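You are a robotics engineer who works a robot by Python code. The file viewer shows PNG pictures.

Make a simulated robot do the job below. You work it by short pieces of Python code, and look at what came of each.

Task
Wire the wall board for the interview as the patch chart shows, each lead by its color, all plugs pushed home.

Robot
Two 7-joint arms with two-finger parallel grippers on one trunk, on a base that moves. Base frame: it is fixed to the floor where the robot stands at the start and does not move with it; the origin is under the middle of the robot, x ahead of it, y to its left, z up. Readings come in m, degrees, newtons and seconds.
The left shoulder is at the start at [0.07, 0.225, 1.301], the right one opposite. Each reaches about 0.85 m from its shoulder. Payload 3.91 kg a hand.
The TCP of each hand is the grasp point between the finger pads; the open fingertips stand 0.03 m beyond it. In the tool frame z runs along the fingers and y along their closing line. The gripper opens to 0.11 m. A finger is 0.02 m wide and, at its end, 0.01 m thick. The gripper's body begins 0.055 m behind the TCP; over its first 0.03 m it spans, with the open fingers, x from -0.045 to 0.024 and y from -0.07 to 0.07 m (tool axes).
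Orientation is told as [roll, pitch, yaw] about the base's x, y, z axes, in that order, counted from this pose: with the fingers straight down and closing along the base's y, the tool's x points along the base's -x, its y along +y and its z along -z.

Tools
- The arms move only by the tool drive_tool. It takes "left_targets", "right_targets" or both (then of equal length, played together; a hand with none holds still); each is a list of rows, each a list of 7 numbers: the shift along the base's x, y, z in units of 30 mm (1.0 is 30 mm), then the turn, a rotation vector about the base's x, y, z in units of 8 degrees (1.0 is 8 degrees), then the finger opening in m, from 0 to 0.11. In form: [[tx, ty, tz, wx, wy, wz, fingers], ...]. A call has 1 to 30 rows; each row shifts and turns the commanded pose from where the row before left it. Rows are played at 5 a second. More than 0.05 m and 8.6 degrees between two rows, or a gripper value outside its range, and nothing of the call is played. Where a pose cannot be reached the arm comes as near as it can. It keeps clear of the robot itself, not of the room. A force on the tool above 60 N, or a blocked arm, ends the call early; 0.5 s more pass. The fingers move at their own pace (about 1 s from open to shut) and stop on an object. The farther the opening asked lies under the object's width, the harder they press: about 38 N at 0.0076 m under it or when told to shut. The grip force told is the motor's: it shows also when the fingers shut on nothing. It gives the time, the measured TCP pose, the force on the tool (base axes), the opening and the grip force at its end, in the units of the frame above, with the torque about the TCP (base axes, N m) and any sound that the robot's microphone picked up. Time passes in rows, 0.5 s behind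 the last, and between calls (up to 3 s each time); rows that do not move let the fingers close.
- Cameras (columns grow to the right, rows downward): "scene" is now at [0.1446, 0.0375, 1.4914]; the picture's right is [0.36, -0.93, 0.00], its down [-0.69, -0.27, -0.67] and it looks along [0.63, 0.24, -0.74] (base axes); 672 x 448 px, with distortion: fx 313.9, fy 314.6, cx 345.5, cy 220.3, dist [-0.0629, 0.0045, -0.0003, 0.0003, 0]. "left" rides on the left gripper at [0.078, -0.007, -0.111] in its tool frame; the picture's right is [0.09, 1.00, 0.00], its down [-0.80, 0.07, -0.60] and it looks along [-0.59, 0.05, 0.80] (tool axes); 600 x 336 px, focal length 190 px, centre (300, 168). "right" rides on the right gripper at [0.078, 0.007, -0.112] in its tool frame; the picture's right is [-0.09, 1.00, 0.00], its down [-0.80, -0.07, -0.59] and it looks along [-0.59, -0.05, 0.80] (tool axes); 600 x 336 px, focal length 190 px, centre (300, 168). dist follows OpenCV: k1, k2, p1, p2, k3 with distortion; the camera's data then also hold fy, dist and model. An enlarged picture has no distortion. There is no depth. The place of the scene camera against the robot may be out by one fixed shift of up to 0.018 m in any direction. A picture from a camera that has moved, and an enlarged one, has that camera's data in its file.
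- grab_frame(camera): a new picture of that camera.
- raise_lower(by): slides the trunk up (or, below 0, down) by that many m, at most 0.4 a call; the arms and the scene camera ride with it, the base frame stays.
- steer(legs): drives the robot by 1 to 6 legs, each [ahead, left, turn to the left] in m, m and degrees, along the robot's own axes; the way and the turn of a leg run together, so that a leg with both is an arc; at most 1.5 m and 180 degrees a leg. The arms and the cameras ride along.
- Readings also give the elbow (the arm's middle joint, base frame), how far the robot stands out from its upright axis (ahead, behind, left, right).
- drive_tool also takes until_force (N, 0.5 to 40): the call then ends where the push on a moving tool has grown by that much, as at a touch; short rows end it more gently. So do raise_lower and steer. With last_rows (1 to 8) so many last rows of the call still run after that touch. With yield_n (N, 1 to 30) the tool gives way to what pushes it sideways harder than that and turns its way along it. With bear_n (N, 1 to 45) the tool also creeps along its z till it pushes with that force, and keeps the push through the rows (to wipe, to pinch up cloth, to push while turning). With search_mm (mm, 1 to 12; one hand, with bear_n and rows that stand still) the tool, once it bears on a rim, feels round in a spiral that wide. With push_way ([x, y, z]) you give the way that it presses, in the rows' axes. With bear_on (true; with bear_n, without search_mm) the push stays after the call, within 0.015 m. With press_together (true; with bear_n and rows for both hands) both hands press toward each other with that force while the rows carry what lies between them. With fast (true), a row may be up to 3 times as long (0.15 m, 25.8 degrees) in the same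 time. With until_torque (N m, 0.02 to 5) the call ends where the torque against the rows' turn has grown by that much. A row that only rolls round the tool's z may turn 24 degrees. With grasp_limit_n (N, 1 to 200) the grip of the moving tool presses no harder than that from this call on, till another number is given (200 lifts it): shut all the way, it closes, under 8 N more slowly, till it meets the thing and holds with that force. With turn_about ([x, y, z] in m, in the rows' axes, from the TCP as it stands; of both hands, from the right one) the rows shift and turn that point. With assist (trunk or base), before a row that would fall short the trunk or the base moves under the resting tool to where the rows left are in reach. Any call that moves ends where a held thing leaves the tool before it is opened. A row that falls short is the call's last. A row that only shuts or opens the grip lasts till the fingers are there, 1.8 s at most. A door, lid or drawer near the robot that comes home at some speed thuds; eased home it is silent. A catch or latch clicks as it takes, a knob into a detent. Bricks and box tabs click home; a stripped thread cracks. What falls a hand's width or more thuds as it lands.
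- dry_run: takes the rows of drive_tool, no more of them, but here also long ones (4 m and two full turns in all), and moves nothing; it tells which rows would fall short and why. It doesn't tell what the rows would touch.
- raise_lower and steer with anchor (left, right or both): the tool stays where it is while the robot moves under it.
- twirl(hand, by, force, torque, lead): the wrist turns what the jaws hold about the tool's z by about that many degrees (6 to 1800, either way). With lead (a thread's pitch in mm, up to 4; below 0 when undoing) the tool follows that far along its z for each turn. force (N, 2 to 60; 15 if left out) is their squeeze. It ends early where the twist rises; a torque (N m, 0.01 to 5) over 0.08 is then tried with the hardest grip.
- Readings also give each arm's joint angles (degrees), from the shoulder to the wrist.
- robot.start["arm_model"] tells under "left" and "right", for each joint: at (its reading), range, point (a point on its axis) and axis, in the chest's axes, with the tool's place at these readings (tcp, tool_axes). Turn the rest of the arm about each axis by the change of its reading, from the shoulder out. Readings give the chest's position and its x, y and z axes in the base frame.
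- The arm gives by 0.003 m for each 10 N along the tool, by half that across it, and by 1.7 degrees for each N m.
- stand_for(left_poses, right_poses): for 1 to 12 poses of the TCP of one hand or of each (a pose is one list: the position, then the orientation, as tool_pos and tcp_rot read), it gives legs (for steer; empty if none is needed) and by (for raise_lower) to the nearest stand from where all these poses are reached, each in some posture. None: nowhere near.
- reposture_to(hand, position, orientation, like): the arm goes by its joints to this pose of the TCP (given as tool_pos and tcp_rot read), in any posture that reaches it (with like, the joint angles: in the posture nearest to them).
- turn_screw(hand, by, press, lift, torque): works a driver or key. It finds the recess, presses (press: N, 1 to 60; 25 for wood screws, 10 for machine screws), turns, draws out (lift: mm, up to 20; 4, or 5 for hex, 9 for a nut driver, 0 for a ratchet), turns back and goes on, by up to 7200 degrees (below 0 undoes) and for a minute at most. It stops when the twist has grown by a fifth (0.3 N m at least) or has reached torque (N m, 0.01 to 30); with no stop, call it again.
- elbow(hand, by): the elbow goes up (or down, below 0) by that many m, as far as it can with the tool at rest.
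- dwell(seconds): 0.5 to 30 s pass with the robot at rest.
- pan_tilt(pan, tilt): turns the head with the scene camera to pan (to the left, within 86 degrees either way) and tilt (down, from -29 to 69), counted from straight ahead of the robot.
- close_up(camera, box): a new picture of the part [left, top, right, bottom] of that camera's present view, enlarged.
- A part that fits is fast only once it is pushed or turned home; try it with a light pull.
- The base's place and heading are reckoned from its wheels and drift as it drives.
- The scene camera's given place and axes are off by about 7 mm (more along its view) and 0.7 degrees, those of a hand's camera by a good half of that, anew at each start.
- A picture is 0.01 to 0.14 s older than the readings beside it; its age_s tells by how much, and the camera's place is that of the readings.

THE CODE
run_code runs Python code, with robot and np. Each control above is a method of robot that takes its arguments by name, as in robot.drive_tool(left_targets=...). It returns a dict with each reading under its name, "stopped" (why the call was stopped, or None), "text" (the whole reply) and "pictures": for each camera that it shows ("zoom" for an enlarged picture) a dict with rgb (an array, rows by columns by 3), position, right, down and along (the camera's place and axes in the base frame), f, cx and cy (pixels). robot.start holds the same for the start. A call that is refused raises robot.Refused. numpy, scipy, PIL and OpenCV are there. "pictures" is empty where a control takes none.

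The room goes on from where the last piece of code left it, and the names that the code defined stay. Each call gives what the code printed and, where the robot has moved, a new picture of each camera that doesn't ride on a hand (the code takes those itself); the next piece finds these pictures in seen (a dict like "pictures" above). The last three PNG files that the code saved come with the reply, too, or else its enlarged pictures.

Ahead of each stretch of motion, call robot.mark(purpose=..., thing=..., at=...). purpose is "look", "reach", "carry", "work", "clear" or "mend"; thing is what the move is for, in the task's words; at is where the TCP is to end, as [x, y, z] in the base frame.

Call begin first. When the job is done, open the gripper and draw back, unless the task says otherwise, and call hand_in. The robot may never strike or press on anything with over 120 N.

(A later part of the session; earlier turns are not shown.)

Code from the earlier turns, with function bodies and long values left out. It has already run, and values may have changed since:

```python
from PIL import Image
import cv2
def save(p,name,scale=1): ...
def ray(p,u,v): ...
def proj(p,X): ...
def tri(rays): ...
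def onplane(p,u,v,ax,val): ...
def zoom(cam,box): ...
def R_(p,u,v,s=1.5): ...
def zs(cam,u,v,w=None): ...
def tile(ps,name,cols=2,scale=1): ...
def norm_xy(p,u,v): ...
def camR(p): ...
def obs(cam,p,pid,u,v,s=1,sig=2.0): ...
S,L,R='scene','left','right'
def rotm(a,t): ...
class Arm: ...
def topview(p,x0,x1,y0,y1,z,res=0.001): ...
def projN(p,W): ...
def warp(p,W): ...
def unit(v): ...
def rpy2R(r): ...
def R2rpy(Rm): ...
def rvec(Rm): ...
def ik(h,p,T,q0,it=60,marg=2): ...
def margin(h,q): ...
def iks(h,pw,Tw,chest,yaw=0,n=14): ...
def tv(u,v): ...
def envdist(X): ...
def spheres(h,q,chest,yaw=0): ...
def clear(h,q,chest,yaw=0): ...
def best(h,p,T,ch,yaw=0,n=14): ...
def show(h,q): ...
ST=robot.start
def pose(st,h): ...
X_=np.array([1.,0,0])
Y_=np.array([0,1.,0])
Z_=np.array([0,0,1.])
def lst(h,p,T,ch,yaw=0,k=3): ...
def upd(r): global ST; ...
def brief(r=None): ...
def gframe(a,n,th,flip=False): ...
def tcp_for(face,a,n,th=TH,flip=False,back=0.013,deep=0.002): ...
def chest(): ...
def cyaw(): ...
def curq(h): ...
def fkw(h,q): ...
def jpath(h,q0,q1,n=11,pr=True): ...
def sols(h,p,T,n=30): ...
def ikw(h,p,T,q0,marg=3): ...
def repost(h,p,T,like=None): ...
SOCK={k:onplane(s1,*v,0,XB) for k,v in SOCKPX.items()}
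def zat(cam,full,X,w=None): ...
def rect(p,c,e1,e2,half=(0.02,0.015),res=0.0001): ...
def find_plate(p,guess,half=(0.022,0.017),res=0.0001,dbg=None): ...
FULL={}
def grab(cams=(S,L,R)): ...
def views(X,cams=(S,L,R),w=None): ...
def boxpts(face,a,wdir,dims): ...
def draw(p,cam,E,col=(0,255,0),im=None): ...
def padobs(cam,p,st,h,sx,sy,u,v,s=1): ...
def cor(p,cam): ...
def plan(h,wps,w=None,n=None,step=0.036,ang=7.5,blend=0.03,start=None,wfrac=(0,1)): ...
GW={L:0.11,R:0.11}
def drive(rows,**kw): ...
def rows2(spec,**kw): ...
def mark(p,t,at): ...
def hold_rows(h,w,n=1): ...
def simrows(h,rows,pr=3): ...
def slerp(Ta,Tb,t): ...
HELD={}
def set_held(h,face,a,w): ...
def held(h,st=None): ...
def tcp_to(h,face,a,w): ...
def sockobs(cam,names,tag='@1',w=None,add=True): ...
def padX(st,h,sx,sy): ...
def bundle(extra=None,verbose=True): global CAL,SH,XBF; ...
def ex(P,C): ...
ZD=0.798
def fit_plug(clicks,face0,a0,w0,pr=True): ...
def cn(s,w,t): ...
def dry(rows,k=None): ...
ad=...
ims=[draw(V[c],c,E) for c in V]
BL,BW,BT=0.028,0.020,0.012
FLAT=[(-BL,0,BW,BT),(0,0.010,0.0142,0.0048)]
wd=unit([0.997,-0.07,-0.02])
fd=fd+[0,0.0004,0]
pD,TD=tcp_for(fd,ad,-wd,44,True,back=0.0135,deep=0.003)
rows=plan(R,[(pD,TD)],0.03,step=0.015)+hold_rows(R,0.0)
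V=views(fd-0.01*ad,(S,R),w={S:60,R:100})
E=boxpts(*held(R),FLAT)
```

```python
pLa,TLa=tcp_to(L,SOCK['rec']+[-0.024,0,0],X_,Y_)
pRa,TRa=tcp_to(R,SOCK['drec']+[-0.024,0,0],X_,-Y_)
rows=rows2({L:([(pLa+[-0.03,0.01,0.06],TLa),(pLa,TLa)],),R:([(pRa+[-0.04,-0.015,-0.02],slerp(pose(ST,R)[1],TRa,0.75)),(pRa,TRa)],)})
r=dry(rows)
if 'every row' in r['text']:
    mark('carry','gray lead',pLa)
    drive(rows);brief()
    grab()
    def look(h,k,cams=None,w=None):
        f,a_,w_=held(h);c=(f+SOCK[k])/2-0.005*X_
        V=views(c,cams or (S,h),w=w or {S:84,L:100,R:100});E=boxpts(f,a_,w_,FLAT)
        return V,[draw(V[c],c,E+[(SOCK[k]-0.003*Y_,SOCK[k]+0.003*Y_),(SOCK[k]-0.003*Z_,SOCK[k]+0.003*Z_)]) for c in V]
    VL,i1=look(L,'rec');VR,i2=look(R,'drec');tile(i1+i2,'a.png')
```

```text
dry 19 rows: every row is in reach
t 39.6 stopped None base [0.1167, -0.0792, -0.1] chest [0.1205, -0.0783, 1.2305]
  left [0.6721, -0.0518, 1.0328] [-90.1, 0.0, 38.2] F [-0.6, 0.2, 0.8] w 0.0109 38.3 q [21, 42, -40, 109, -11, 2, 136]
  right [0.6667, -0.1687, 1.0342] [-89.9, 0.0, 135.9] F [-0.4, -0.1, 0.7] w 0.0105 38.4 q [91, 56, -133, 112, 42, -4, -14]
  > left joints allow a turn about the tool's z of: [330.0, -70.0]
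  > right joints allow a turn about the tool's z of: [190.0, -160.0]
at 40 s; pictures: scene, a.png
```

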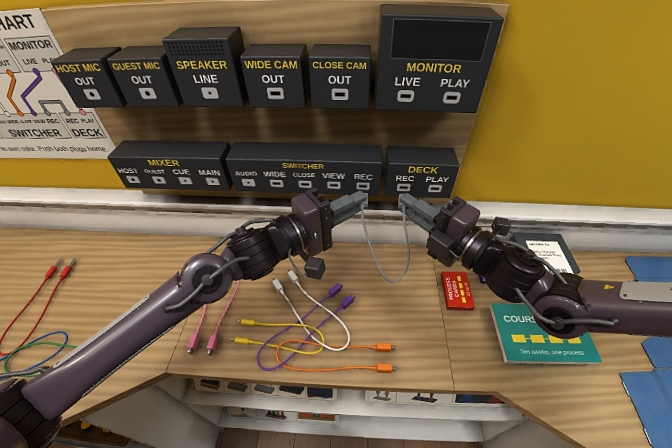

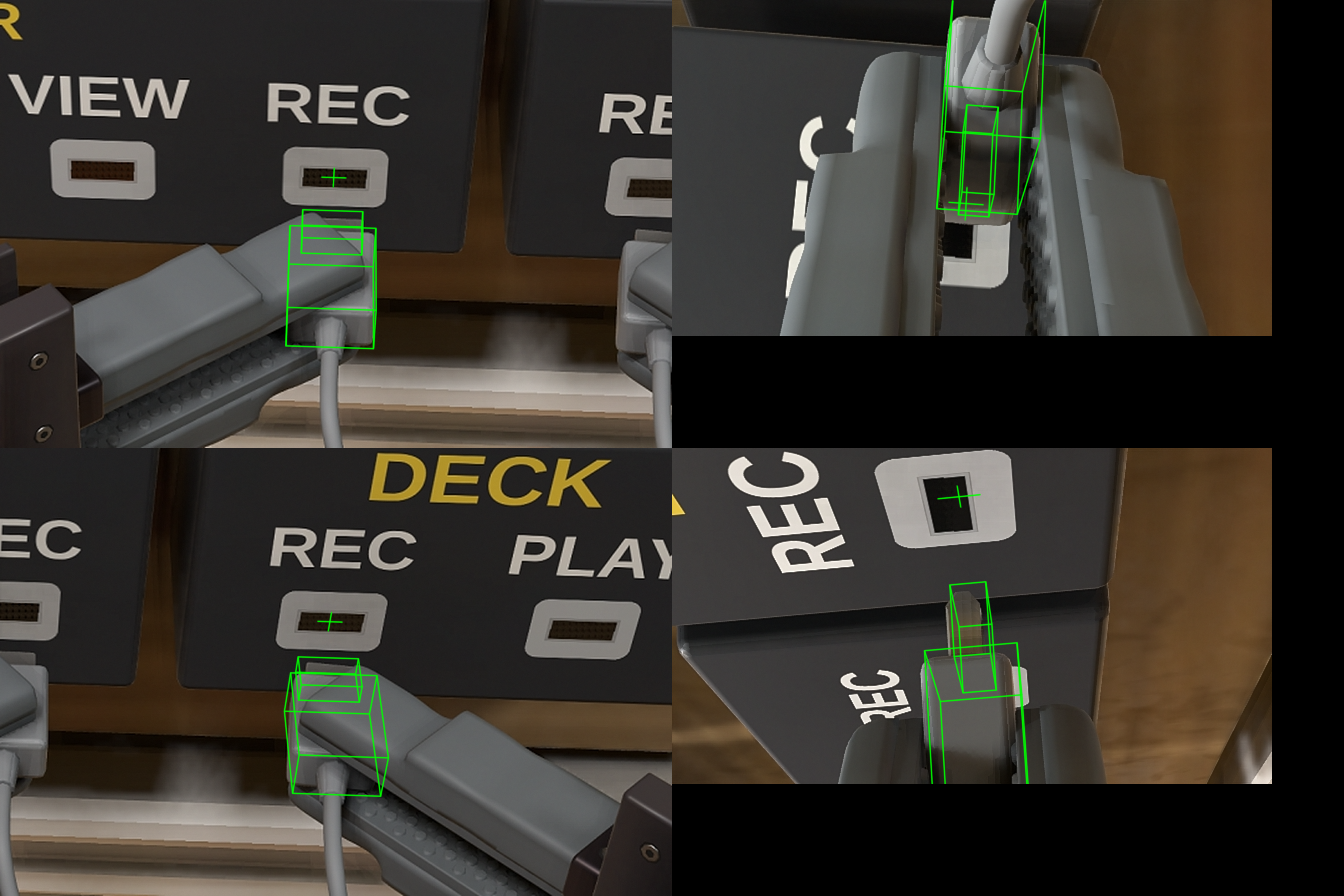

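```python
KIND={k:('flat' if k in('wcam','ccam','live','mplay','wide','close','view','rec','drec','dplay') else 'big' if k in('hostmic','guestmic','host','guest') else 'small') for k in SOCK}
def sockE(k,c=None):
    c=SOCK[k] if c is None else c;E=[];r=0.0055 if k in('live','mplay') else 0.003
    for s in(1,-1):
        E.append((c+s*0.009*Z_-(0.0125-r)*Y_,c+s*0.009*Z_+(0.0125-r)*Y_));E.append((c+s*0.0125*Y_-(0.009-r)*Z_,c+s*0.0125*Y_+(0.009-r)*Z_))
    if KIND[k]=='flat':
        for s in(1,-1):
            E.append((c+s*0.00275*Z_-0.0076*Y_,c+s*0.00275*Z_+0.0076*Y_));E.append((c+s*0.0076*Y_-0.00275*Z_,c+s*0.0076*Y_+0.00275*Z_))
    else:
        r=0.0037 if KIND[k]=='big' else 0.0022;t=np.linspace(0,2*np.pi,13);pts=[c+r*(np.cos(a)*Y_+np.sin(a)*Z_) for a in t];E+=list(zip(pts[1:],pts[:-1]))
    return E
def sock_off(p,cam,k,rng_=0.005):
    """robust match of the plate in a rectified patch; returns shift in the plane"""
    res=0.00015;half=(0.021,0.018);q=cor(p,cam)
    im=rect(q,SOCK[k],-Y_,-Z_,half,res).astype(np.float32).mean(2);g=cv2.GaussianBlur(np.log(im+15),(0,0),1.5)
    gy,gx=np.gradient(g);gx=np.clip(gx,-0.12,0.12);gy=np.clip(gy,-0.12,0.12)
    n=int(rng_/res);H,W=g.shape;h,w=H-2*n,W-2*n
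    V_,U_=np.mgrid[:h,:w];U_=(U_-(w-1)/2)*res;V_=(V_-(h-1)/2)*res;r=0.0055 if k in('live','mplay') else 0.003
    d=np.hypot(np.maximum(abs(U_)-0.0125+r,0),np.maximum(abs(V_)-0.009+r,0))-r;M=np.clip(0.5-d/res,0,1)
    dh=np.maximum(abs(U_)-0.0076,abs(V_)-0.00275) if KIND[k]=='flat' else np.hypot(U_,V_)-(0.0037 if KIND[k]=='big' else 0.0022)
    M=cv2.GaussianBlur((M-np.clip(0.5-dh/res,0,1)).astype(np.float32),(0,0),1.5);ty,tx=np.gradient(M)
    sc=cv2.matchTemplate(gx,tx,cv2.TM_CCORR)+cv2.matchTemplate(gy,ty,cv2.TM_CCORR);j,i=np.unravel_index(sc.argmax(),sc.shape)
    u=(i+(w-1)/2)*res-half[0];v=(j+(h-1)/2)*res-half[1]
    return -Y_*u-Z_*v,float(sc.max()/((tx**2+ty**2).sum()))
def plugE(h,kind='flat',f=None):
    f_,a_,w_=held(h);f_=f_ if f is None else f
    return boxpts(f_,a_,w_,FLAT)
def look(h,k,cams=None,w=None,name=None):
    f,a_,w_=held(h);c=(f+SOCK[k])/2-0.005*X_
    V=views(c,cams or (S,h),w=w or {S:66,L:100,R:100});ims=[];offs={}
    for cam in V:
        d,sc=sock_off(V[cam],cam,k);offs[cam]=d;print(cam,k,'socket shift mm',(d*1e3).round(1),'score',round(sc,2),'tip px',proj(cor(V[cam],cam),f+TIPL[KIND[k]]*a_).round(),'face px',proj(cor(V[cam],cam),f).round())
        ims.append(draw(V[cam],cam,plugE(h,KIND[k]),(0,255,0),draw(V[cam],cam,sockE(k,SOCK[k]+d),(255,0,255))))
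    LOOK[h]=(V,offs,k,held(h));return ims
TIPL={'flat':0.010,'small':0.014,'big':0.030};LOOK={}
i1=look(L,'rec');i2=look(R,'drec');tile(i1+i2,'a.png')
tile([LOOK[L][0][S],LOOK[L][0][L],LOOK[R][0][S],LOOK[R][0][R]],'b.png')
```

```text
scene rec socket shift mm [-0.  -0.3 -0. ] score 0.63 tip px [331. 216.] face px [331. 252.]
left rec socket shift mm [0.  2.3 1.2] score 0.17 tip px [303. 173.] face px [308. 149.]
scene drec socket shift mm [-0.  -0.3 -0.2] score 0.63 tip px [325. 215.] face px [329. 250.]
right drec socket shift mm [0.  1.5 1.5] score 0.57 tip px [299. 157.] face px [304. 226.]
at 40 s; pictures: a.png, b.png
```

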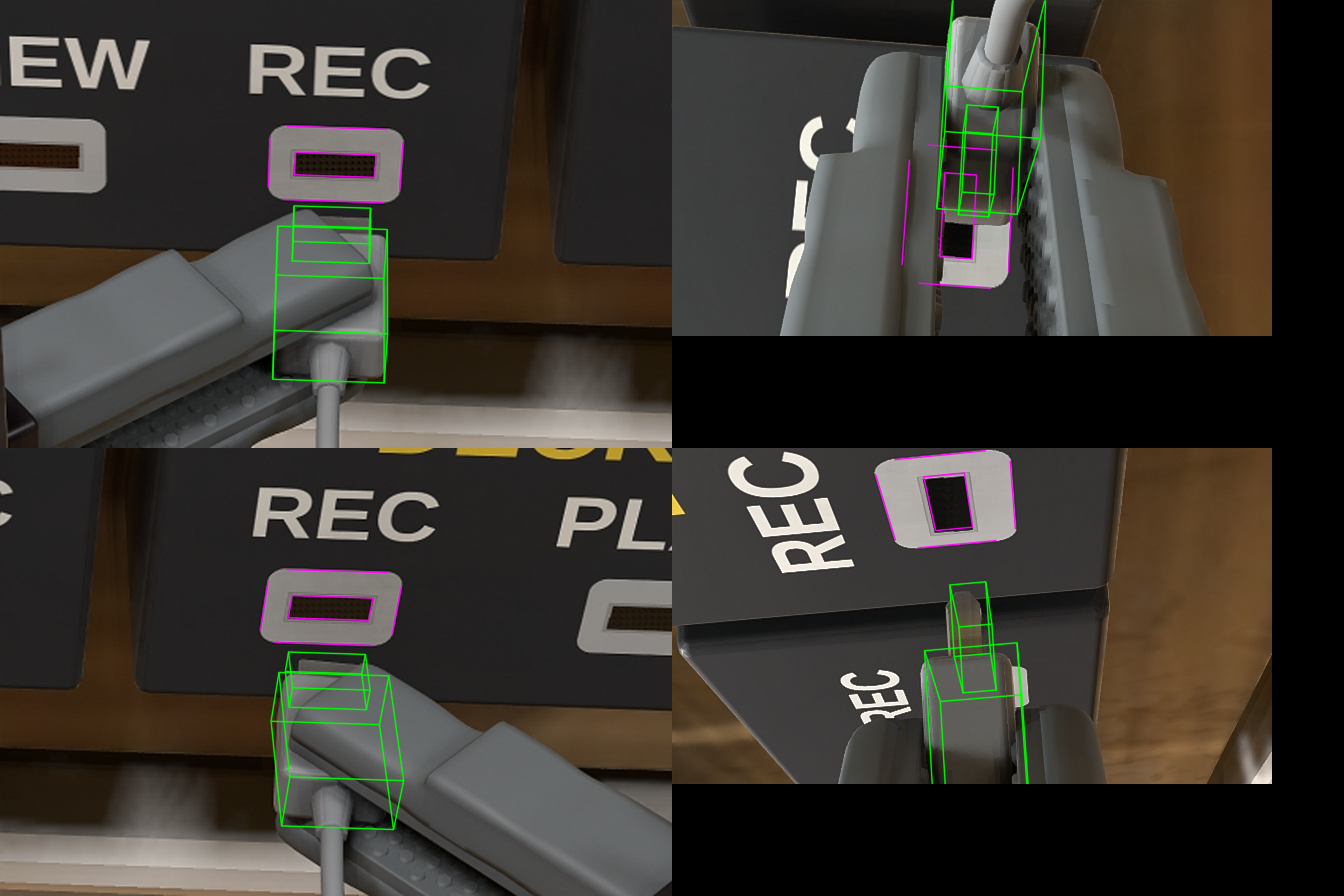

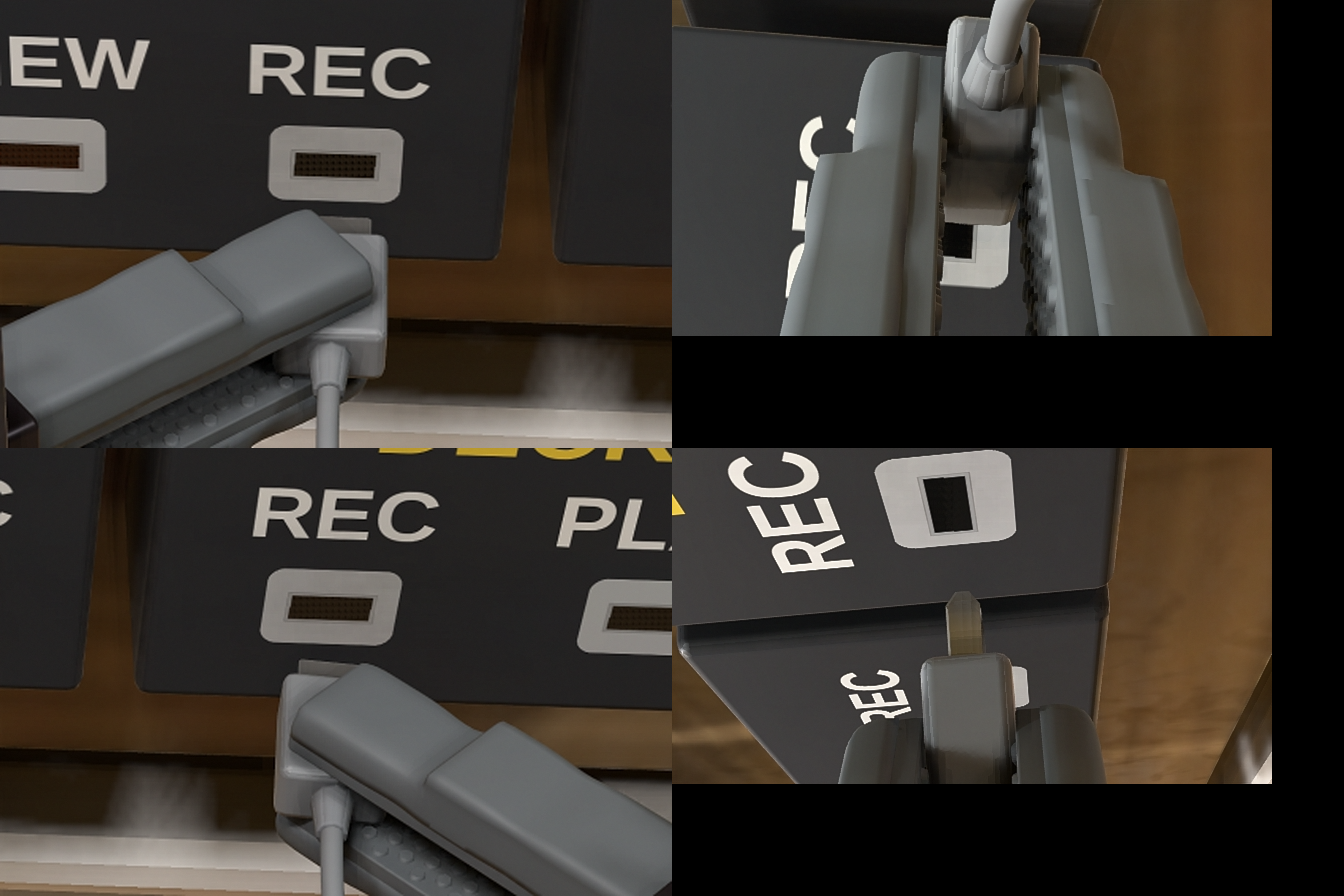

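```python
def aim(h,dy=0,dz=0,yaw=0,pitch=0,dx=0):
    """dy: plug face offset seen in scene cam (m), dz: offset seen in hand cam (m); yaw/pitch: plug's true heading minus model (deg).
    Updates the held model, returns the socket point to go to in this hand's readings"""
    V,offs,k,(f,a_,w_)=LOOK[h];Rm=rotm(Z_,np.radians(yaw))@rotm(-Y_,np.radians(pitch))
    set_held(h,f+[dx,dy,dz],Rm@a_,Rm@w_)
    return SOCK[k]+[0,offs[S][1],offs[h][2]]
def pushrows(h,target,wdir,tipl,gap=0.003,over=0.005,sp=0.0015):
    p1,T1=tcp_to(h,target-X_*(tipl+gap),X_,wdir)
    rows=plan(h,[(p1,T1)],step=0.005,ang=2.5);n=int(np.ceil((tipl+gap+over)/sp))
    return rows+[[sp/0.03,0,0,0,0,0,GW[h]]]*n,p1+X_*(tipl+gap)
def depth(h,k):
    f,a_,w_=held(h);print('face-socket mm',((f-SOCK[k])*1e3).round(1),'F',ST[h+'_contact_force'],'M',ST[h+'_moment'])
tg=aim(L,dy=-0.0002,dz=0.0004)
rows,pe=pushrows(L,tg,Y_,0.010)
mark('work','gray plug into SWITCHER REC',pe)
drive({L:rows},until_force=14);brief();depth(L,'rec')
grab();tile(look(L,'rec')+[LOOK[L][0][S],LOOK[L][0][L]],'a.png')
```

```text
t 43.8 stopped stopped in row 17 (left hand): the force on the tool changed by as much as was asked; the commanded pose now lies on the row's line, as far along as the tool got base [0.1169, -0.0793, -0.1] chest [0.119, -0.0777, 1.2299]
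  left [0.6963, -0.0519, 1.0345] [-90.2, 0.0, 37.3] F [-3.3, 0.9, 1.0] w 0.0109 37.5 q [25, 40, -40, 104, -14, 4, 136]
  right [0.6663, -0.1686, 1.0344] [-89.9, -0.1, 135.8] F [0.2, 0.1, -0.8] w 0.0105 37.6 q [91, 56, -133, 112, 42, -4, -14]
  > left joints allow a turn about the tool's z of: [340.0, -70.0]
  > heard: snap
  > stopped in row 17 (left hand): the force on the tool changed by as much as was asked; the commanded pose now lies on the row's line, as far along as the tool got
face-socket mm [-0.4 -0.7  1.5] F [-3.3, 0.9, 1.0] M [-0.01, 0.05, 0.02]
scene rec socket shift mm [ 0.  -0.3  0.2] score 0.23 tip px [339. 167.] face px [338. 200.]
left rec socket shift mm [ 0.   0.8 -4.9] score 0.11 tip px [286. 205.] face px [291. 181.]
at 44 s; pictures: scene, a.png
```

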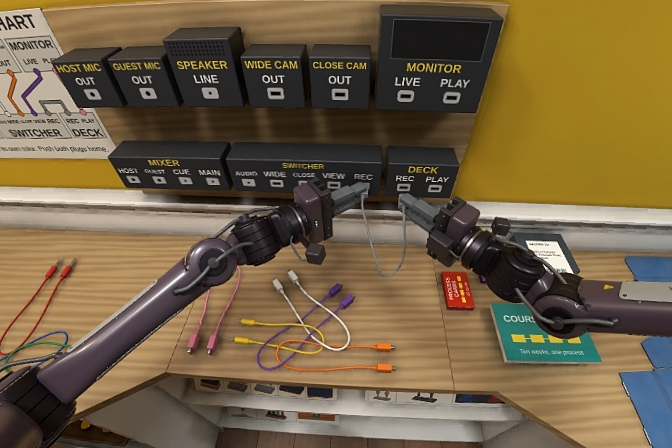

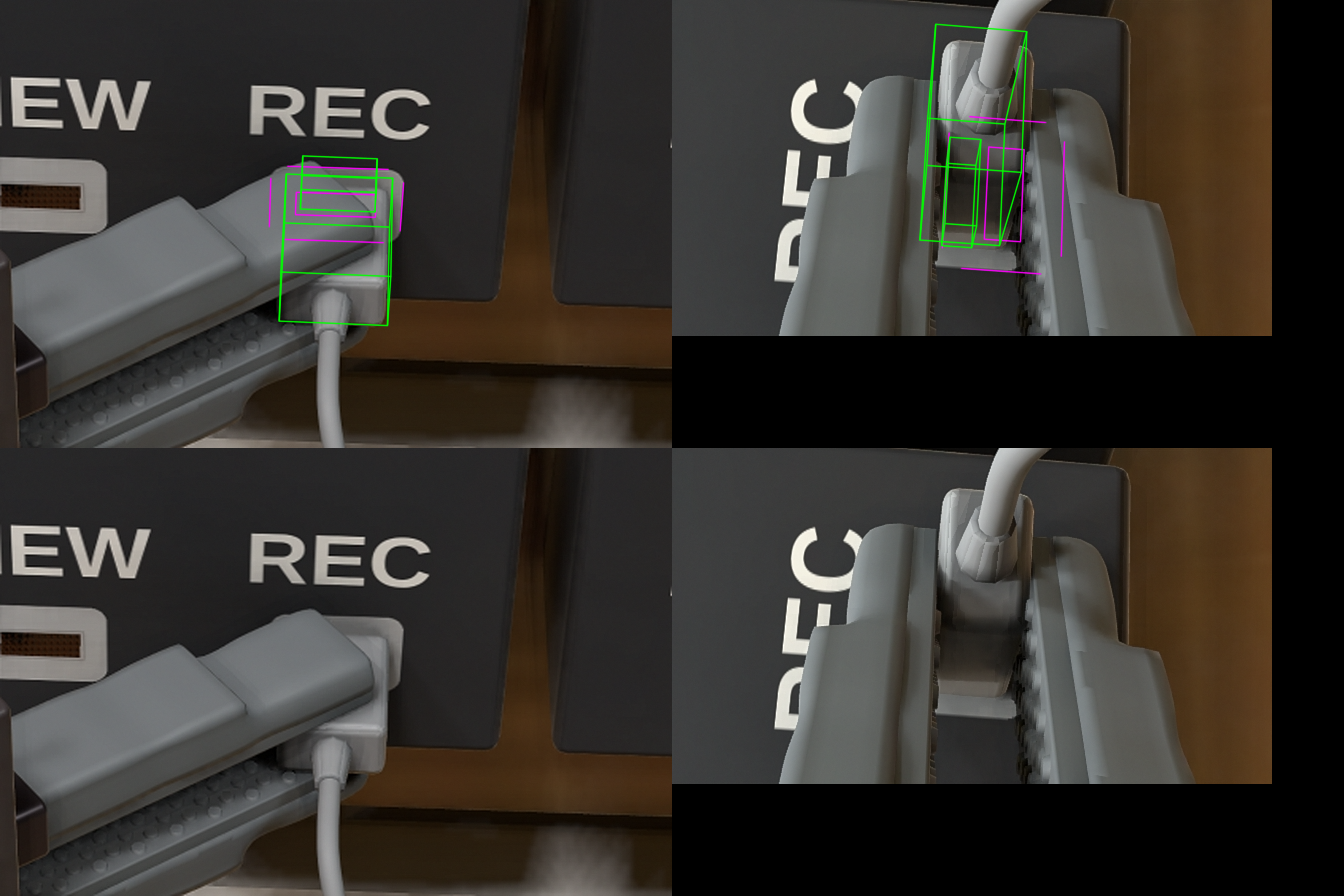

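```python
def tug(h,k,d=0.0018):
    mark('work','light pull on the plug in '+k,pose(ST,h)[0]-d*X_)
    drive({h:[[-d/2/0.03,0,0,0,0,0,GW[h]]]*2+hold_rows(h,GW[h],3)});depth(h,k);print([l for l in ST['text'].split('\n') if 'heard' in l or 'mean' in l])
tug(L,'rec');brief()
```

```text
face-socket mm [-0.3 -0.7  1.4] F [-0.8, -1.4, 0.1] M [0.05, 0.01, -0.09]
['left_mean force: [-0.77, -1.43, -0.7]', 'right_mean force: [-0.06, -0.17, 0.31]']
t 44.8 stopped None base [0.1167, -0.0792, -0.1] chest [0.1202, -0.078, 1.2292]
  left [0.6962, -0.0521, 1.0346] [-90.0, 0.2, 37.7] F [-0.8, -1.4, 0.1] w 0.0109 37.8 q [24, 40, -40, 104, -13, 4, 136]
  right [0.6665, -0.1691, 1.0343] [-90.0, -0.1, 135.8] F [0.1, 0.6, -0.7] w 0.0105 37.9 q [91, 56, -133, 112, 42, -4, -14]
  > left joints allow a turn about the tool's z of: [340.0, -70.0]
at 45 s; pictures: scene
```

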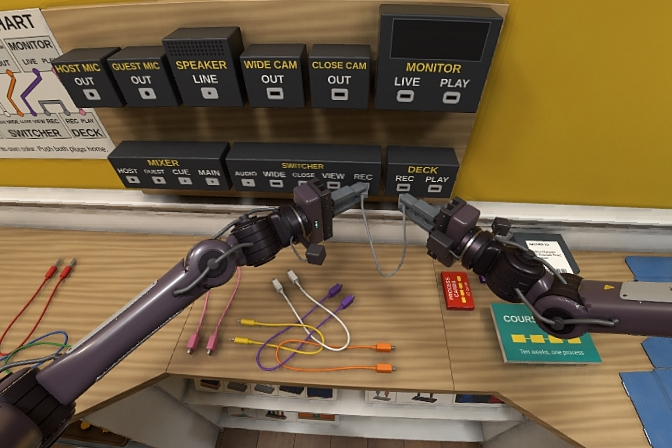

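```python
tug(L,'rec',0.002);brief()
```

```text
face-socket mm [-0.3 -0.7  1.4] F [2.9, -1.9, -1.3] M [0.01, 0.04, 0.02]
['left_mean force: [2.93, -2.07, -0.57]', 'right_mean force: [-0.01, 0.09, 0.11]']
t 45.9 stopped None base [0.1167, -0.0792, -0.1] chest [0.1207, -0.078, 1.2301]
  left [0.6961, -0.0523, 1.0346] [-90.0, 0.1, 38.0] F [2.9, -1.9, -1.3] w 0.0109 37.9 q [24, 40, -40, 105, -13, 4, 136]
  right [0.6668, -0.1692, 1.0341] [-89.9, -0.2, 135.8] F [0.0, 0.2, 0.4] w 0.0105 38.3 q [91, 56, -133, 112, 42, -4, -14]
  > left joints allow a turn about the tool's z of: [340.0, -70.0]
at 46 s; pictures: scene
```

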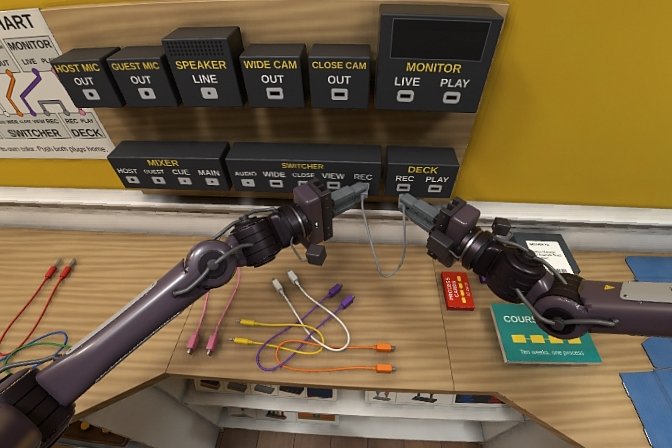

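```python
def release_rows(h,wopen=0.03,back=0.05,then=None,w2=None):
    p,T=pose(ST,h);rows=[[0.0015/0.03,0,0,0,0,0,wopen],[0,0,0,0,0,0,wopen],[0,0,0,0,0,0,wopen]]
    g=GW[h];GW[h]=wopen
    rows+=plan(h,[(p-back*T[:,2]-0.01*X_,T)]+(then or []),w2,wfrac=(0.4,1));GW[h]=g
    return rows
p,T=pose(ST,L)
rows=release_rows(L,then=[(p+[-0.11,0.15,0.0],T)])
mark('clear','gray lead',p+[-0.11,0.15,0.0])
drive({L:rows});brief()
grab();i2=look(R,'drec');z=zat(S,FULL[S],SOCK['rec'],84)
tile(i2+[LOOK[R][0][S],z],'a.png')
```

```text
t 48.3 stopped None base [0.1167, -0.0792, -0.1] chest [0.12, -0.0762, 1.2302]
  left [0.5844, 0.098, 1.0353] [-89.8, -0.2, 37.9] F [0.3, -0.3, -0.8] w 0.0296 0.0 q [-16, 78, -18, 123, 11, 22, 150]
  right [0.6671, -0.1684, 1.0353] [-89.9, -0.1, 135.8] F [-0.4, 0.4, -0.2] w 0.0105 37.7 q [91, 56, -133, 112, 42, -4, -14]
  > left joints allow a turn about the tool's z of: [320.0, -30.0]
scene drec socket shift mm [-0.  -0.3 -0.2] score 0.63 tip px [327. 218.] face px [331. 253.]
right drec socket shift mm [0.  0.8 0. ] score 0.55 tip px [299. 151.] face px [303. 220.]
at 48 s; pictures: scene, a.png
```

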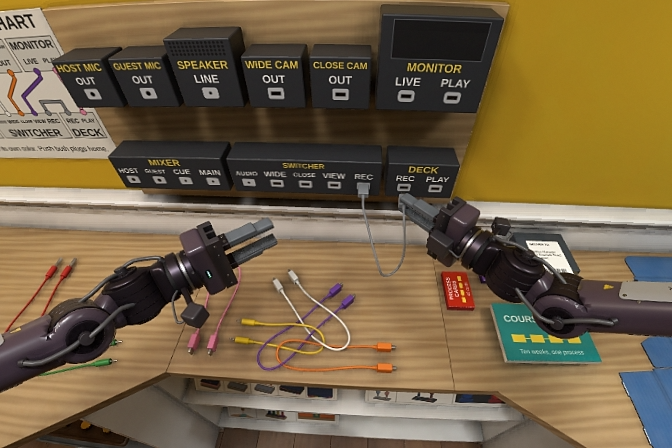

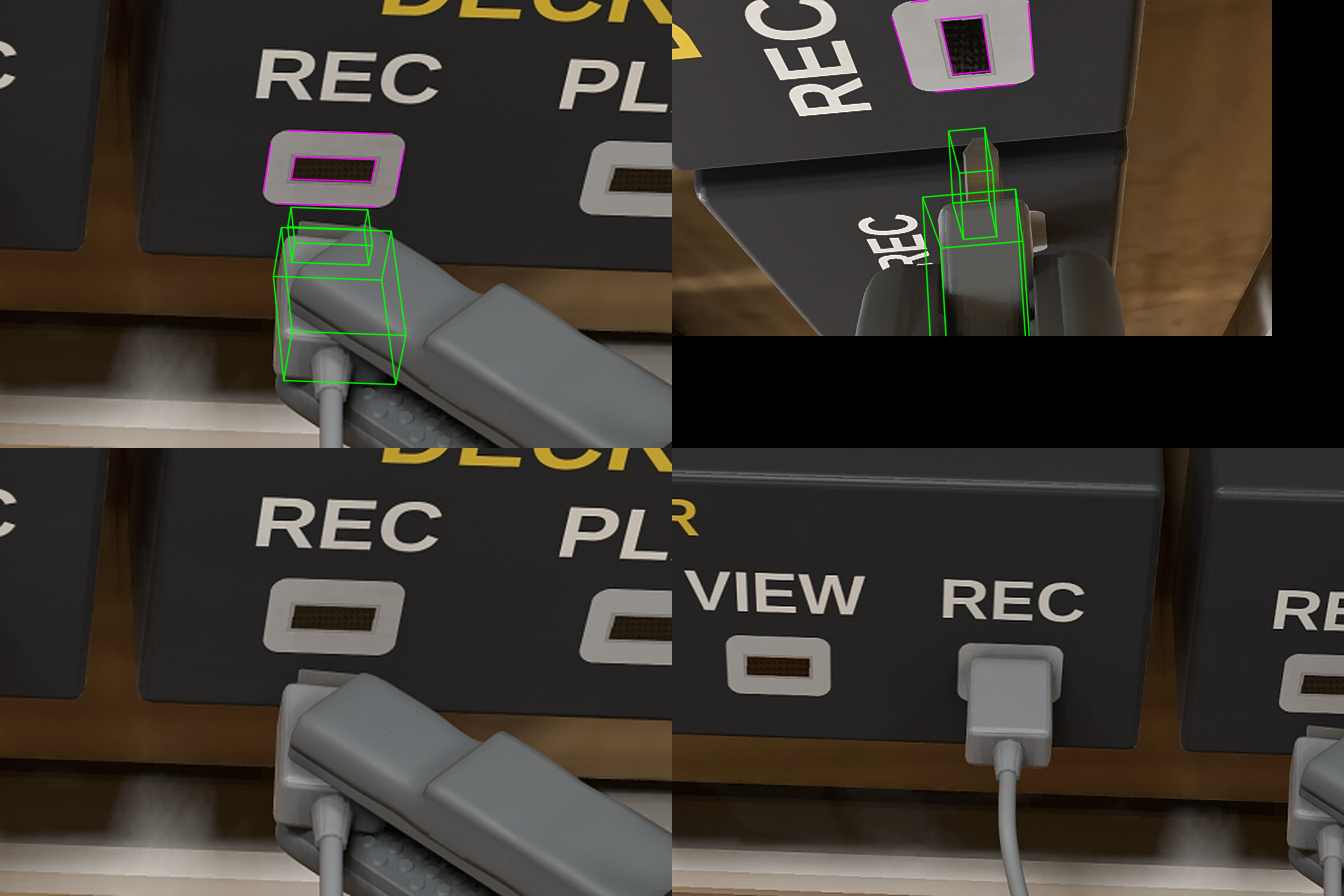

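```python
def heard(): return [l for l in ST['text'].split('\n') if 'heard' in l]
def insert(h,k,tg,wdir,force=14,name=''):
    tl=TIPL[KIND[k]];rows,pe=pushrows(h,tg,wdir,tl,over=0.012,sp=0.0018)
    mark('work',name+' plug into '+k,pe)
    drive({h:rows},until_force=force);print(ST['stopped'],heard());depth(h,k)
    ok=bool(heard()) and (held(h)[0]-SOCK[k])[0]>-0.003
    if ok: tug(h,k,min(0.0055,(3.2-ST[h+'_contact_force'][0])/1700))
    return ok
tg=aim(R,dy=-0.0009,dz=-0.0016,yaw=-4.5)
print(insert(R,'drec',tg,-Y_,name='gray'));brief()
grab();tile(look(R,'drec')+[LOOK[R][0][S],LOOK[R][0][R]],'a.png')
```

```text
stopped in row 18 (right hand): the force on the tool changed by as much as was asked; the commanded pose now lies on the row's line, as far along as the tool got ['heard: snap']
face-socket mm [-1.1  0.1 -1.3] F [-4.7, -1.8, 1.1] M [0.05, -0.06, 0.16]
face-socket mm [-1.3  0.1 -1.2] F [5.2, 1.4, -0.9] M [-0.01, -0.01, -0.01]
['left_mean force: [-0.31, 0.2, -0.02]', 'right_mean force: [4.85, 0.78, -1.08]']
True
t 53.4 stopped None base [0.1168, -0.0792, -0.1] chest [0.1211, -0.0774, 1.232]
  left [0.5852, 0.0988, 1.0347] [-89.9, -0.2, 37.9] F [0.4, -0.1, 0.2] w 0.0296 0.1 q [-16, 78, -18, 123, 11, 22, 149]
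  right [0.692, -0.1719, 1.0351] [-90.0, 0.2, 140.0] F [5.2, 1.4, -0.9] w 0.0105 37.9 q [83, 58, -121, 105, 34, 5, -13]
  > right joints allow a turn about the tool's z of: [190.0, -160.0]
scene drec socket shift mm [-0.  -0.1 -0. ] score 0.26 tip px [329. 183.] face px [332. 217.]
right drec socket shift mm [ 0.  -0.6  2. ] score 0.34 tip px [298.  68.] face px [303. 139.]
at 53 s; pictures: scene, a.png
```

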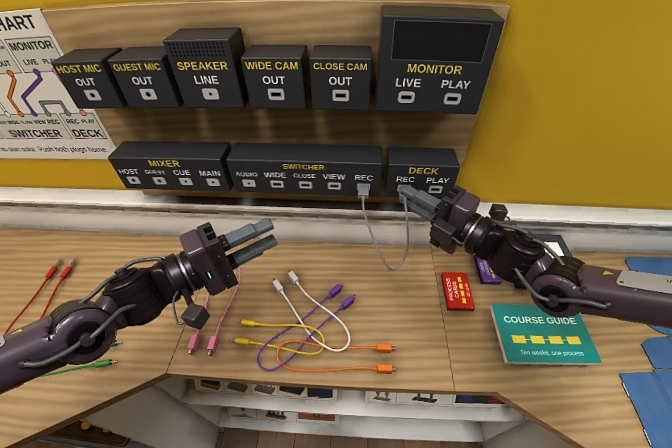

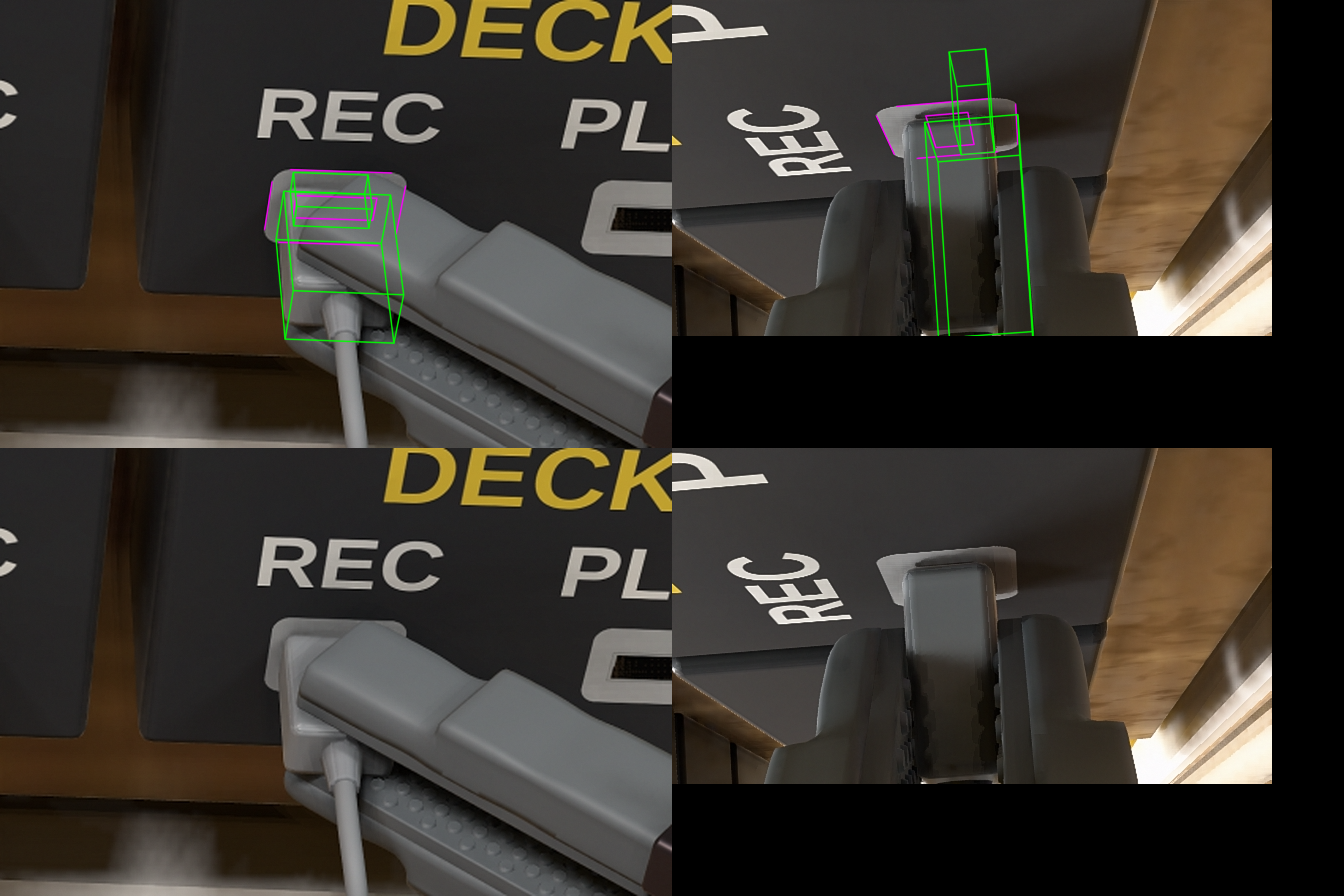

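```python
def top(X,z,half=(0.05,0.035),cam=S,w=None,res=0.00015):
    zz=zat(cam,FULL[cam],X,w or 84);c=np.r_[X[:2],z]
    im=rect(cor(zz,cam),c,-Y_,-X_,half,res)
    return im,(lambda u,v:c-Y_*(u*res-half[0])-X_*(v*res-half[1]))
im,fpx=top(np.array([0.495,0.236,0.81]),ZD+BW)
im2,_=top(np.array([0.495,0.236,0.81]),ZD+BW,cam=S)
Image.fromarray(im).save('a.png')
for yaw in(182,190,197):
  for th in(33,38):
    ax=np.array([np.cos(np.radians(yaw)),np.sin(np.radians(yaw)),0])
    for y in(0.257,0.216):
      p_,T_=tcp_for([0.478,y,0.808],ax,Z_,th);ss=sols(L,p_,T_,30)
      print(yaw,th,y,[show(L,q) for q in ss if q[2]<20][:2],[show(L,q) for q in ss if q[2]>=20][:1])
```

```text
182 33 0.257 ['[95, 39, -137, 78, -75, 33, -57] m8', '[97, 38, -141, 78, -72, 36, -56] m6'] ['[99, -8, 142, 84, 52, 46, 20] m5']
182 33 0.216 ['[95, 36, -136, 81, -73, 34, -50] m10', '[90, 38, -128, 79, -80, 29, -53] m4'] ['[99, -14, 141, 85, 57, 43, 27] m6']
182 38 0.257 ['[91, 34, -137, 69, -81, 39, -63] m3', '[91, 34, -137, 69, -81, 39, -63] m3'] ['[89, -10, 129, 71, 75, 43, 37] m9']
182 38 0.216 ['[94, 30, -140, 74, -74, 42, -54] m6', '[89, 32, -131, 71, -82, 36, -58] m2'] ['[95, -12, 139, 77, 64, 48, 34] m7']
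190 33 0.257 ['[94, 42, -136, 77, -74, 35, -52] m9', '[89, 44, -125, 74, -82, 29, -56] m2'] ['[95, -7, 135, 80, 65, 41, 33] m11']
190 33 0.216 ['[90, 41, -126, 79, -79, 31, -48] m5', '[99, 36, -144, 83, -64, 40, -41] m3'] ['[91, -16, 127, 80, 75, 33, 42] m6']
190 38 0.257 ['[94, 34, -144, 71, -73, 46, -55] m3', '[90, 37, -135, 68, -81, 40, -59] m3'] ['[89, -5, 131, 69, 76, 44, 44] m7']
190 38 0.216 ['[92, 34, -137, 73, -75, 42, -50] m8', '[91, 35, -133, 72, -78, 40, -52] m5'] []
197 33 0.257 ['[92, 45, -131, 76, -76, 35, -49] m7', '[91, 46, -130, 75, -77, 34, -50] m6'] ['[91, -6, 130, 76, 74, 36, 43] m9']
197 33 0.216 ['[93, 43, -131, 80, -73, 35, -42] m10', '[87, 45, -121, 78, -80, 29, -45] m4'] ['[95, -10, 136, 82, 69, 38, 43] m11']
197 38 0.257 ['[93, 38, -140, 70, -75, 46, -52] m7', '[91, 39, -137, 69, -77, 44, -53] m7'] ['[90, -1, 133, 68, 78, 44, 49] m6']
197 38 0.216 ['[89, 39, -129, 72, -79, 39, -48] m4', '[87, 40, -125, 71, -82, 37, -50] m2'] ['[90, -7, 133, 72, 79, 40, 52] m5']
at 53 s; pictures: a.png
```

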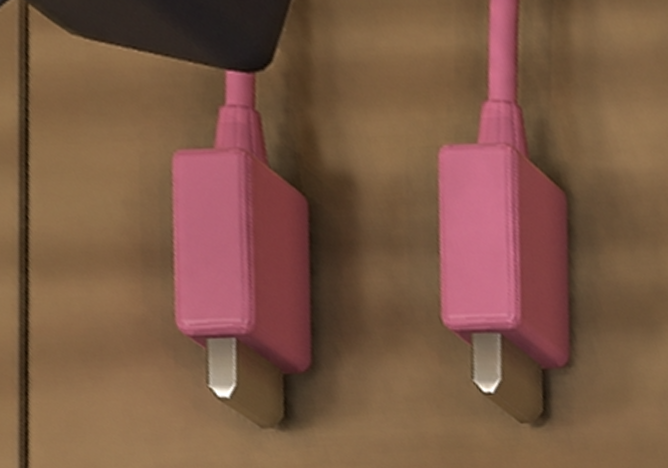

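```python
def hd(deg): return np.array([np.cos(np.radians(deg)),np.sin(np.radians(deg)),0])
fr,ff=fpx(478,144),fpx(481,332);ax=unit(ff-fr);face=np.r_[ff[:2],ZD+BW/2];print(face,np.degrees(np.arctan2(ax[1],ax[0])))
pG,TG=tcp_for(face,hd(184),Z_,35,back=0.013,deep=0.001)
pm,Tm=tcp_for([0.50,0.17,0.93],hd(-90),Z_,35)
rl=plan(L,[(pm,Tm),(pG+[0,0,0.06],TG),(pG+[0,0,0.026],TG)],0.036)
p,T=pose(ST,R);rr_=release_rows(R,then=[(np.array([0.58,-0.27,1.0]),T)],w2=0.045)
def both(rl,rr_,delayL=0,delayR=0):
    rl=hold_rows(L,GW[L],delayL)+rl;rr_=hold_rows(R,GW[R] if GW[R]>0 else 0.0,delayR)+rr_;n=max(len(rl),len(rr_))
    return {L:rl+hold_rows(L,rl[-1][6],n-len(rl)),R:rr_+hold_rows(R,rr_[-1][6],n-len(rr_))}
rows=both(rl,rr_);simrows(L,rl,3);dry(rows)
```

```text
[0.4802 0.2138 0.808 ] -179.085783239551
   0 True [0.583 0.101 1.033] [-15, 78, -18, 121, 10, 25, 148] m22 clear 0.149
   3 True [0.568 0.119 1.019] [-10, 83, -21, 116, 2, 38, 132] m28 clear 0.137
   6 True [0.553 0.137 1.003] [0, 84, -24, 111, -17, 47, 107] m32 clear 0.126
   9 True [0.537 0.156 0.988] [16, 82, -30, 108, -44, 46, 77] m36 clear 0.12
   12 True [0.521 0.175 0.973] [27, 81, -35, 107, -62, 39, 53] m22 clear 0.123
   15 True [0.506 0.193 0.958] [31, 82, -38, 111, -69, 28, 35] m15 clear 0.137
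   18 True [0.502 0.203 0.942] [49, 76, -55, 105, -81, 24, 12] m3 clear 0.134
   21 True [0.504 0.207 0.926] [91, 66, -106, 96, -80, 34, -9] m3 clear 0.1
   24 True [0.507 0.211 0.91 ] [101, 52, -124, 88, -81, 39, -30] m3 clear 0.064
   27 True [0.51  0.215 0.894] [102, 39, -134, 84, -81, 39, -48] m3 clear 0.047
   29 True [0.51  0.216 0.858] [98, 36, -135, 81, -78, 37, -51] m6 clear 0.045
left least clearance [ 0.045 29.   ] least margin 3 end [98, 36, -135, 81, -78, 37, -51] m6
dry 30 rows: every row is in reach
at 53 s; pictures: scene
```

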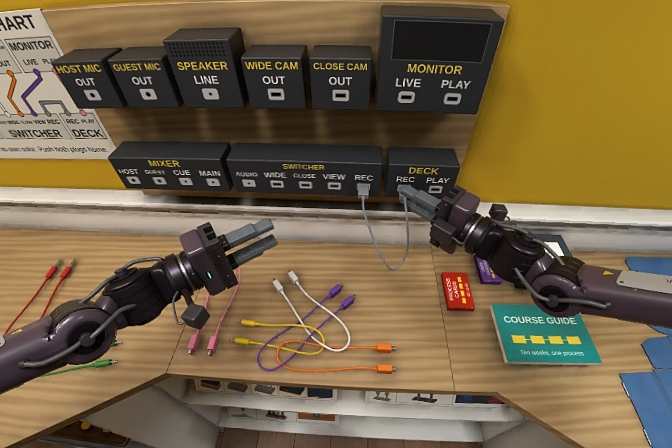

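```python
mark('reach','pink lead',pG)
drive(rows);brief()
grab();V=views(face-0.01*ax,(S,L),w={S:84,L:140});E=boxpts(face,ax,Z_,FLAT)
tile([draw(V[c],c,E) for c in V]+[zat(S,FULL[S],(SOCK['rec']+SOCK['drec'])/2,112)],'a.png')
```

```text
t 59.9 stopped None base [0.1167, -0.0792, -0.1] chest [0.1207, -0.0789, 1.2343]
  left [0.5085, 0.214, 0.8574] [0.0, -35.1, -176.0] F [0.0, 0.3, -0.4] w 0.0358 0.1 q [98, 36, -136, 82, -77, 37, -50]
  right [0.5801, -0.2704, 0.9998] [-89.9, 0.1, 140.4] F [-1.0, -0.7, -0.4] w 0.0446 0.2 q [74, 82, -123, 118, 35, 22, -25]
  > left joints allow a turn about the tool's z of: [120.0, -220.0]
  > right joints allow a turn about the tool's z of: [190.0, -150.0]
at 60 s; pictures: scene, a.png
```

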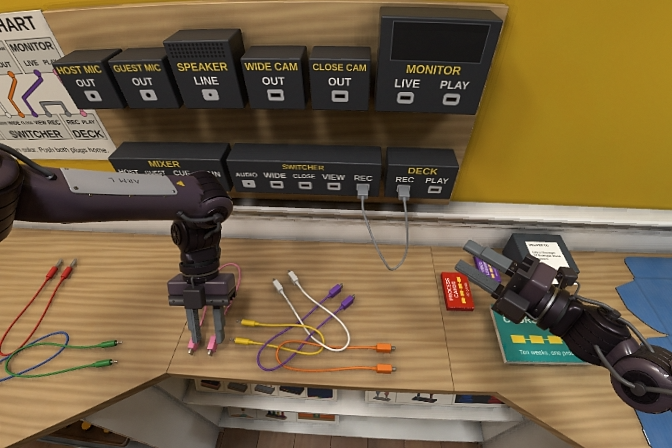

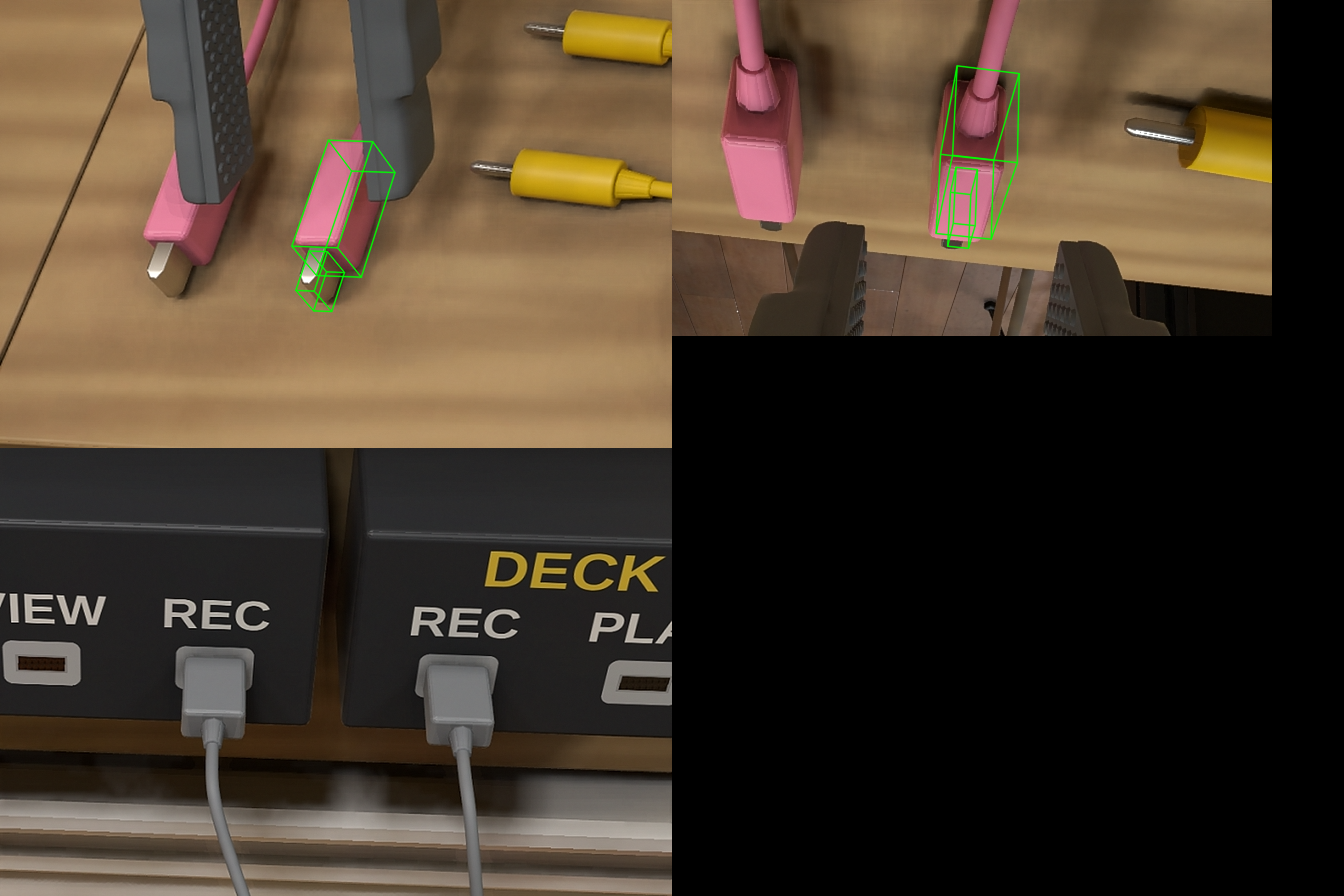

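```python
rows=plan(L,[(pG+[0,0.0008,0],TG)],step=0.012)+hold_rows(L,0.0)
drive({L:rows});brief()
set_held(L,face+[0,0.0008,0],hd(184),Z_);f_,a_,w_=HELD[L];HELD[L]=(f_*[1,0,1],unit(a_*[1,0,1]),unit(w_*[1,0,1]))
grab();V=views(face-0.01*ax,(S,L),w={S:66,L:100});E=plugE(L)
tile([draw(V[c],c,E) for c in V],'a.png')
pH,TH_=tcp_to(L,[0.665,-0.15,1.275],X_,Y_)
pm,Tm=tcp_to(L,[0.53,0.22,1.08],hd(-90),Z_)
p2,T2=tcp_to(L,[0.58,0.17,1.26],hd(-30),unit([0.35,0.6,0.7]))
rowsL=plan(L,[(pG+[0.005,0,0.06],TG),(pm,Tm),(p2,T2),(pH,TH_)])
simrows(L,rowsL,4);dry({L:rowsL})
```

```text
t 61.6 stopped None base [0.1167, -0.0792, -0.1] chest [0.1208, -0.0791, 1.2343]
  left [0.5125, 0.2173, 0.8325] [0.0, -35.1, -175.9] F [-0.6, 0.7, -1.2] w 0.0108 38.7 q [94, 34, -136, 78, -75, 37, -51]
  right [0.5803, -0.2706, 0.9996] [-89.9, 0.1, 140.4] F [0.5, -0.2, -0.3] w 0.0446 0.0 q [74, 82, -123, 118, 35, 22, -25]
  > left joints allow a turn about the tool's z of: [120.0, -220.0]
   0 True [0.513 0.217 0.847] [96, 34, -136, 78, -76, 38, -52] m8 clear 0.042
   4 True [0.519 0.225 0.942] [110, 45, -136, 86, -81, 46, -38] m3 clear 0.05
   8 True [0.524 0.237 1.015] [124, 61, -136, 93, -81, 50, -12] m3 clear 0.089
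   12 True [0.529 0.249 1.087] [146, 76, -140, 102, -81, 47, 19] m3 clear 0.112
   16 True [0.54  0.236 1.158] [156, 77, -140, 101, -81, 54, 52] m3 clear 0.107
   20 True [0.552 0.216 1.227] [157, 78, -132, 101, -76, 58, 90] m7 clear 0.111
   24 True [0.57  0.157 1.277] [152, 82, -123, 109, -54, 52, 141] m17 clear 0.119
   28 True [0.601 0.019 1.276] [68, 71, -42, 122, -40, 21, 169] m3 clear 0.11
   32 True [ 0.63  -0.112  1.275] [50, 34, -31, 122, -42, -19, 167] m5 clear 0.101
   33 True [ 0.633 -0.126  1.275] [50, 31, -33, 121, -39, -23, 165] m6 clear 0.1
left least clearance [0.041 1.   ] least margin 3 end [50, 31, -33, 121, -39, -23, 165] m6
dry 34 rows: every row is in reach
at 62 s; pictures: scene, a.png
```

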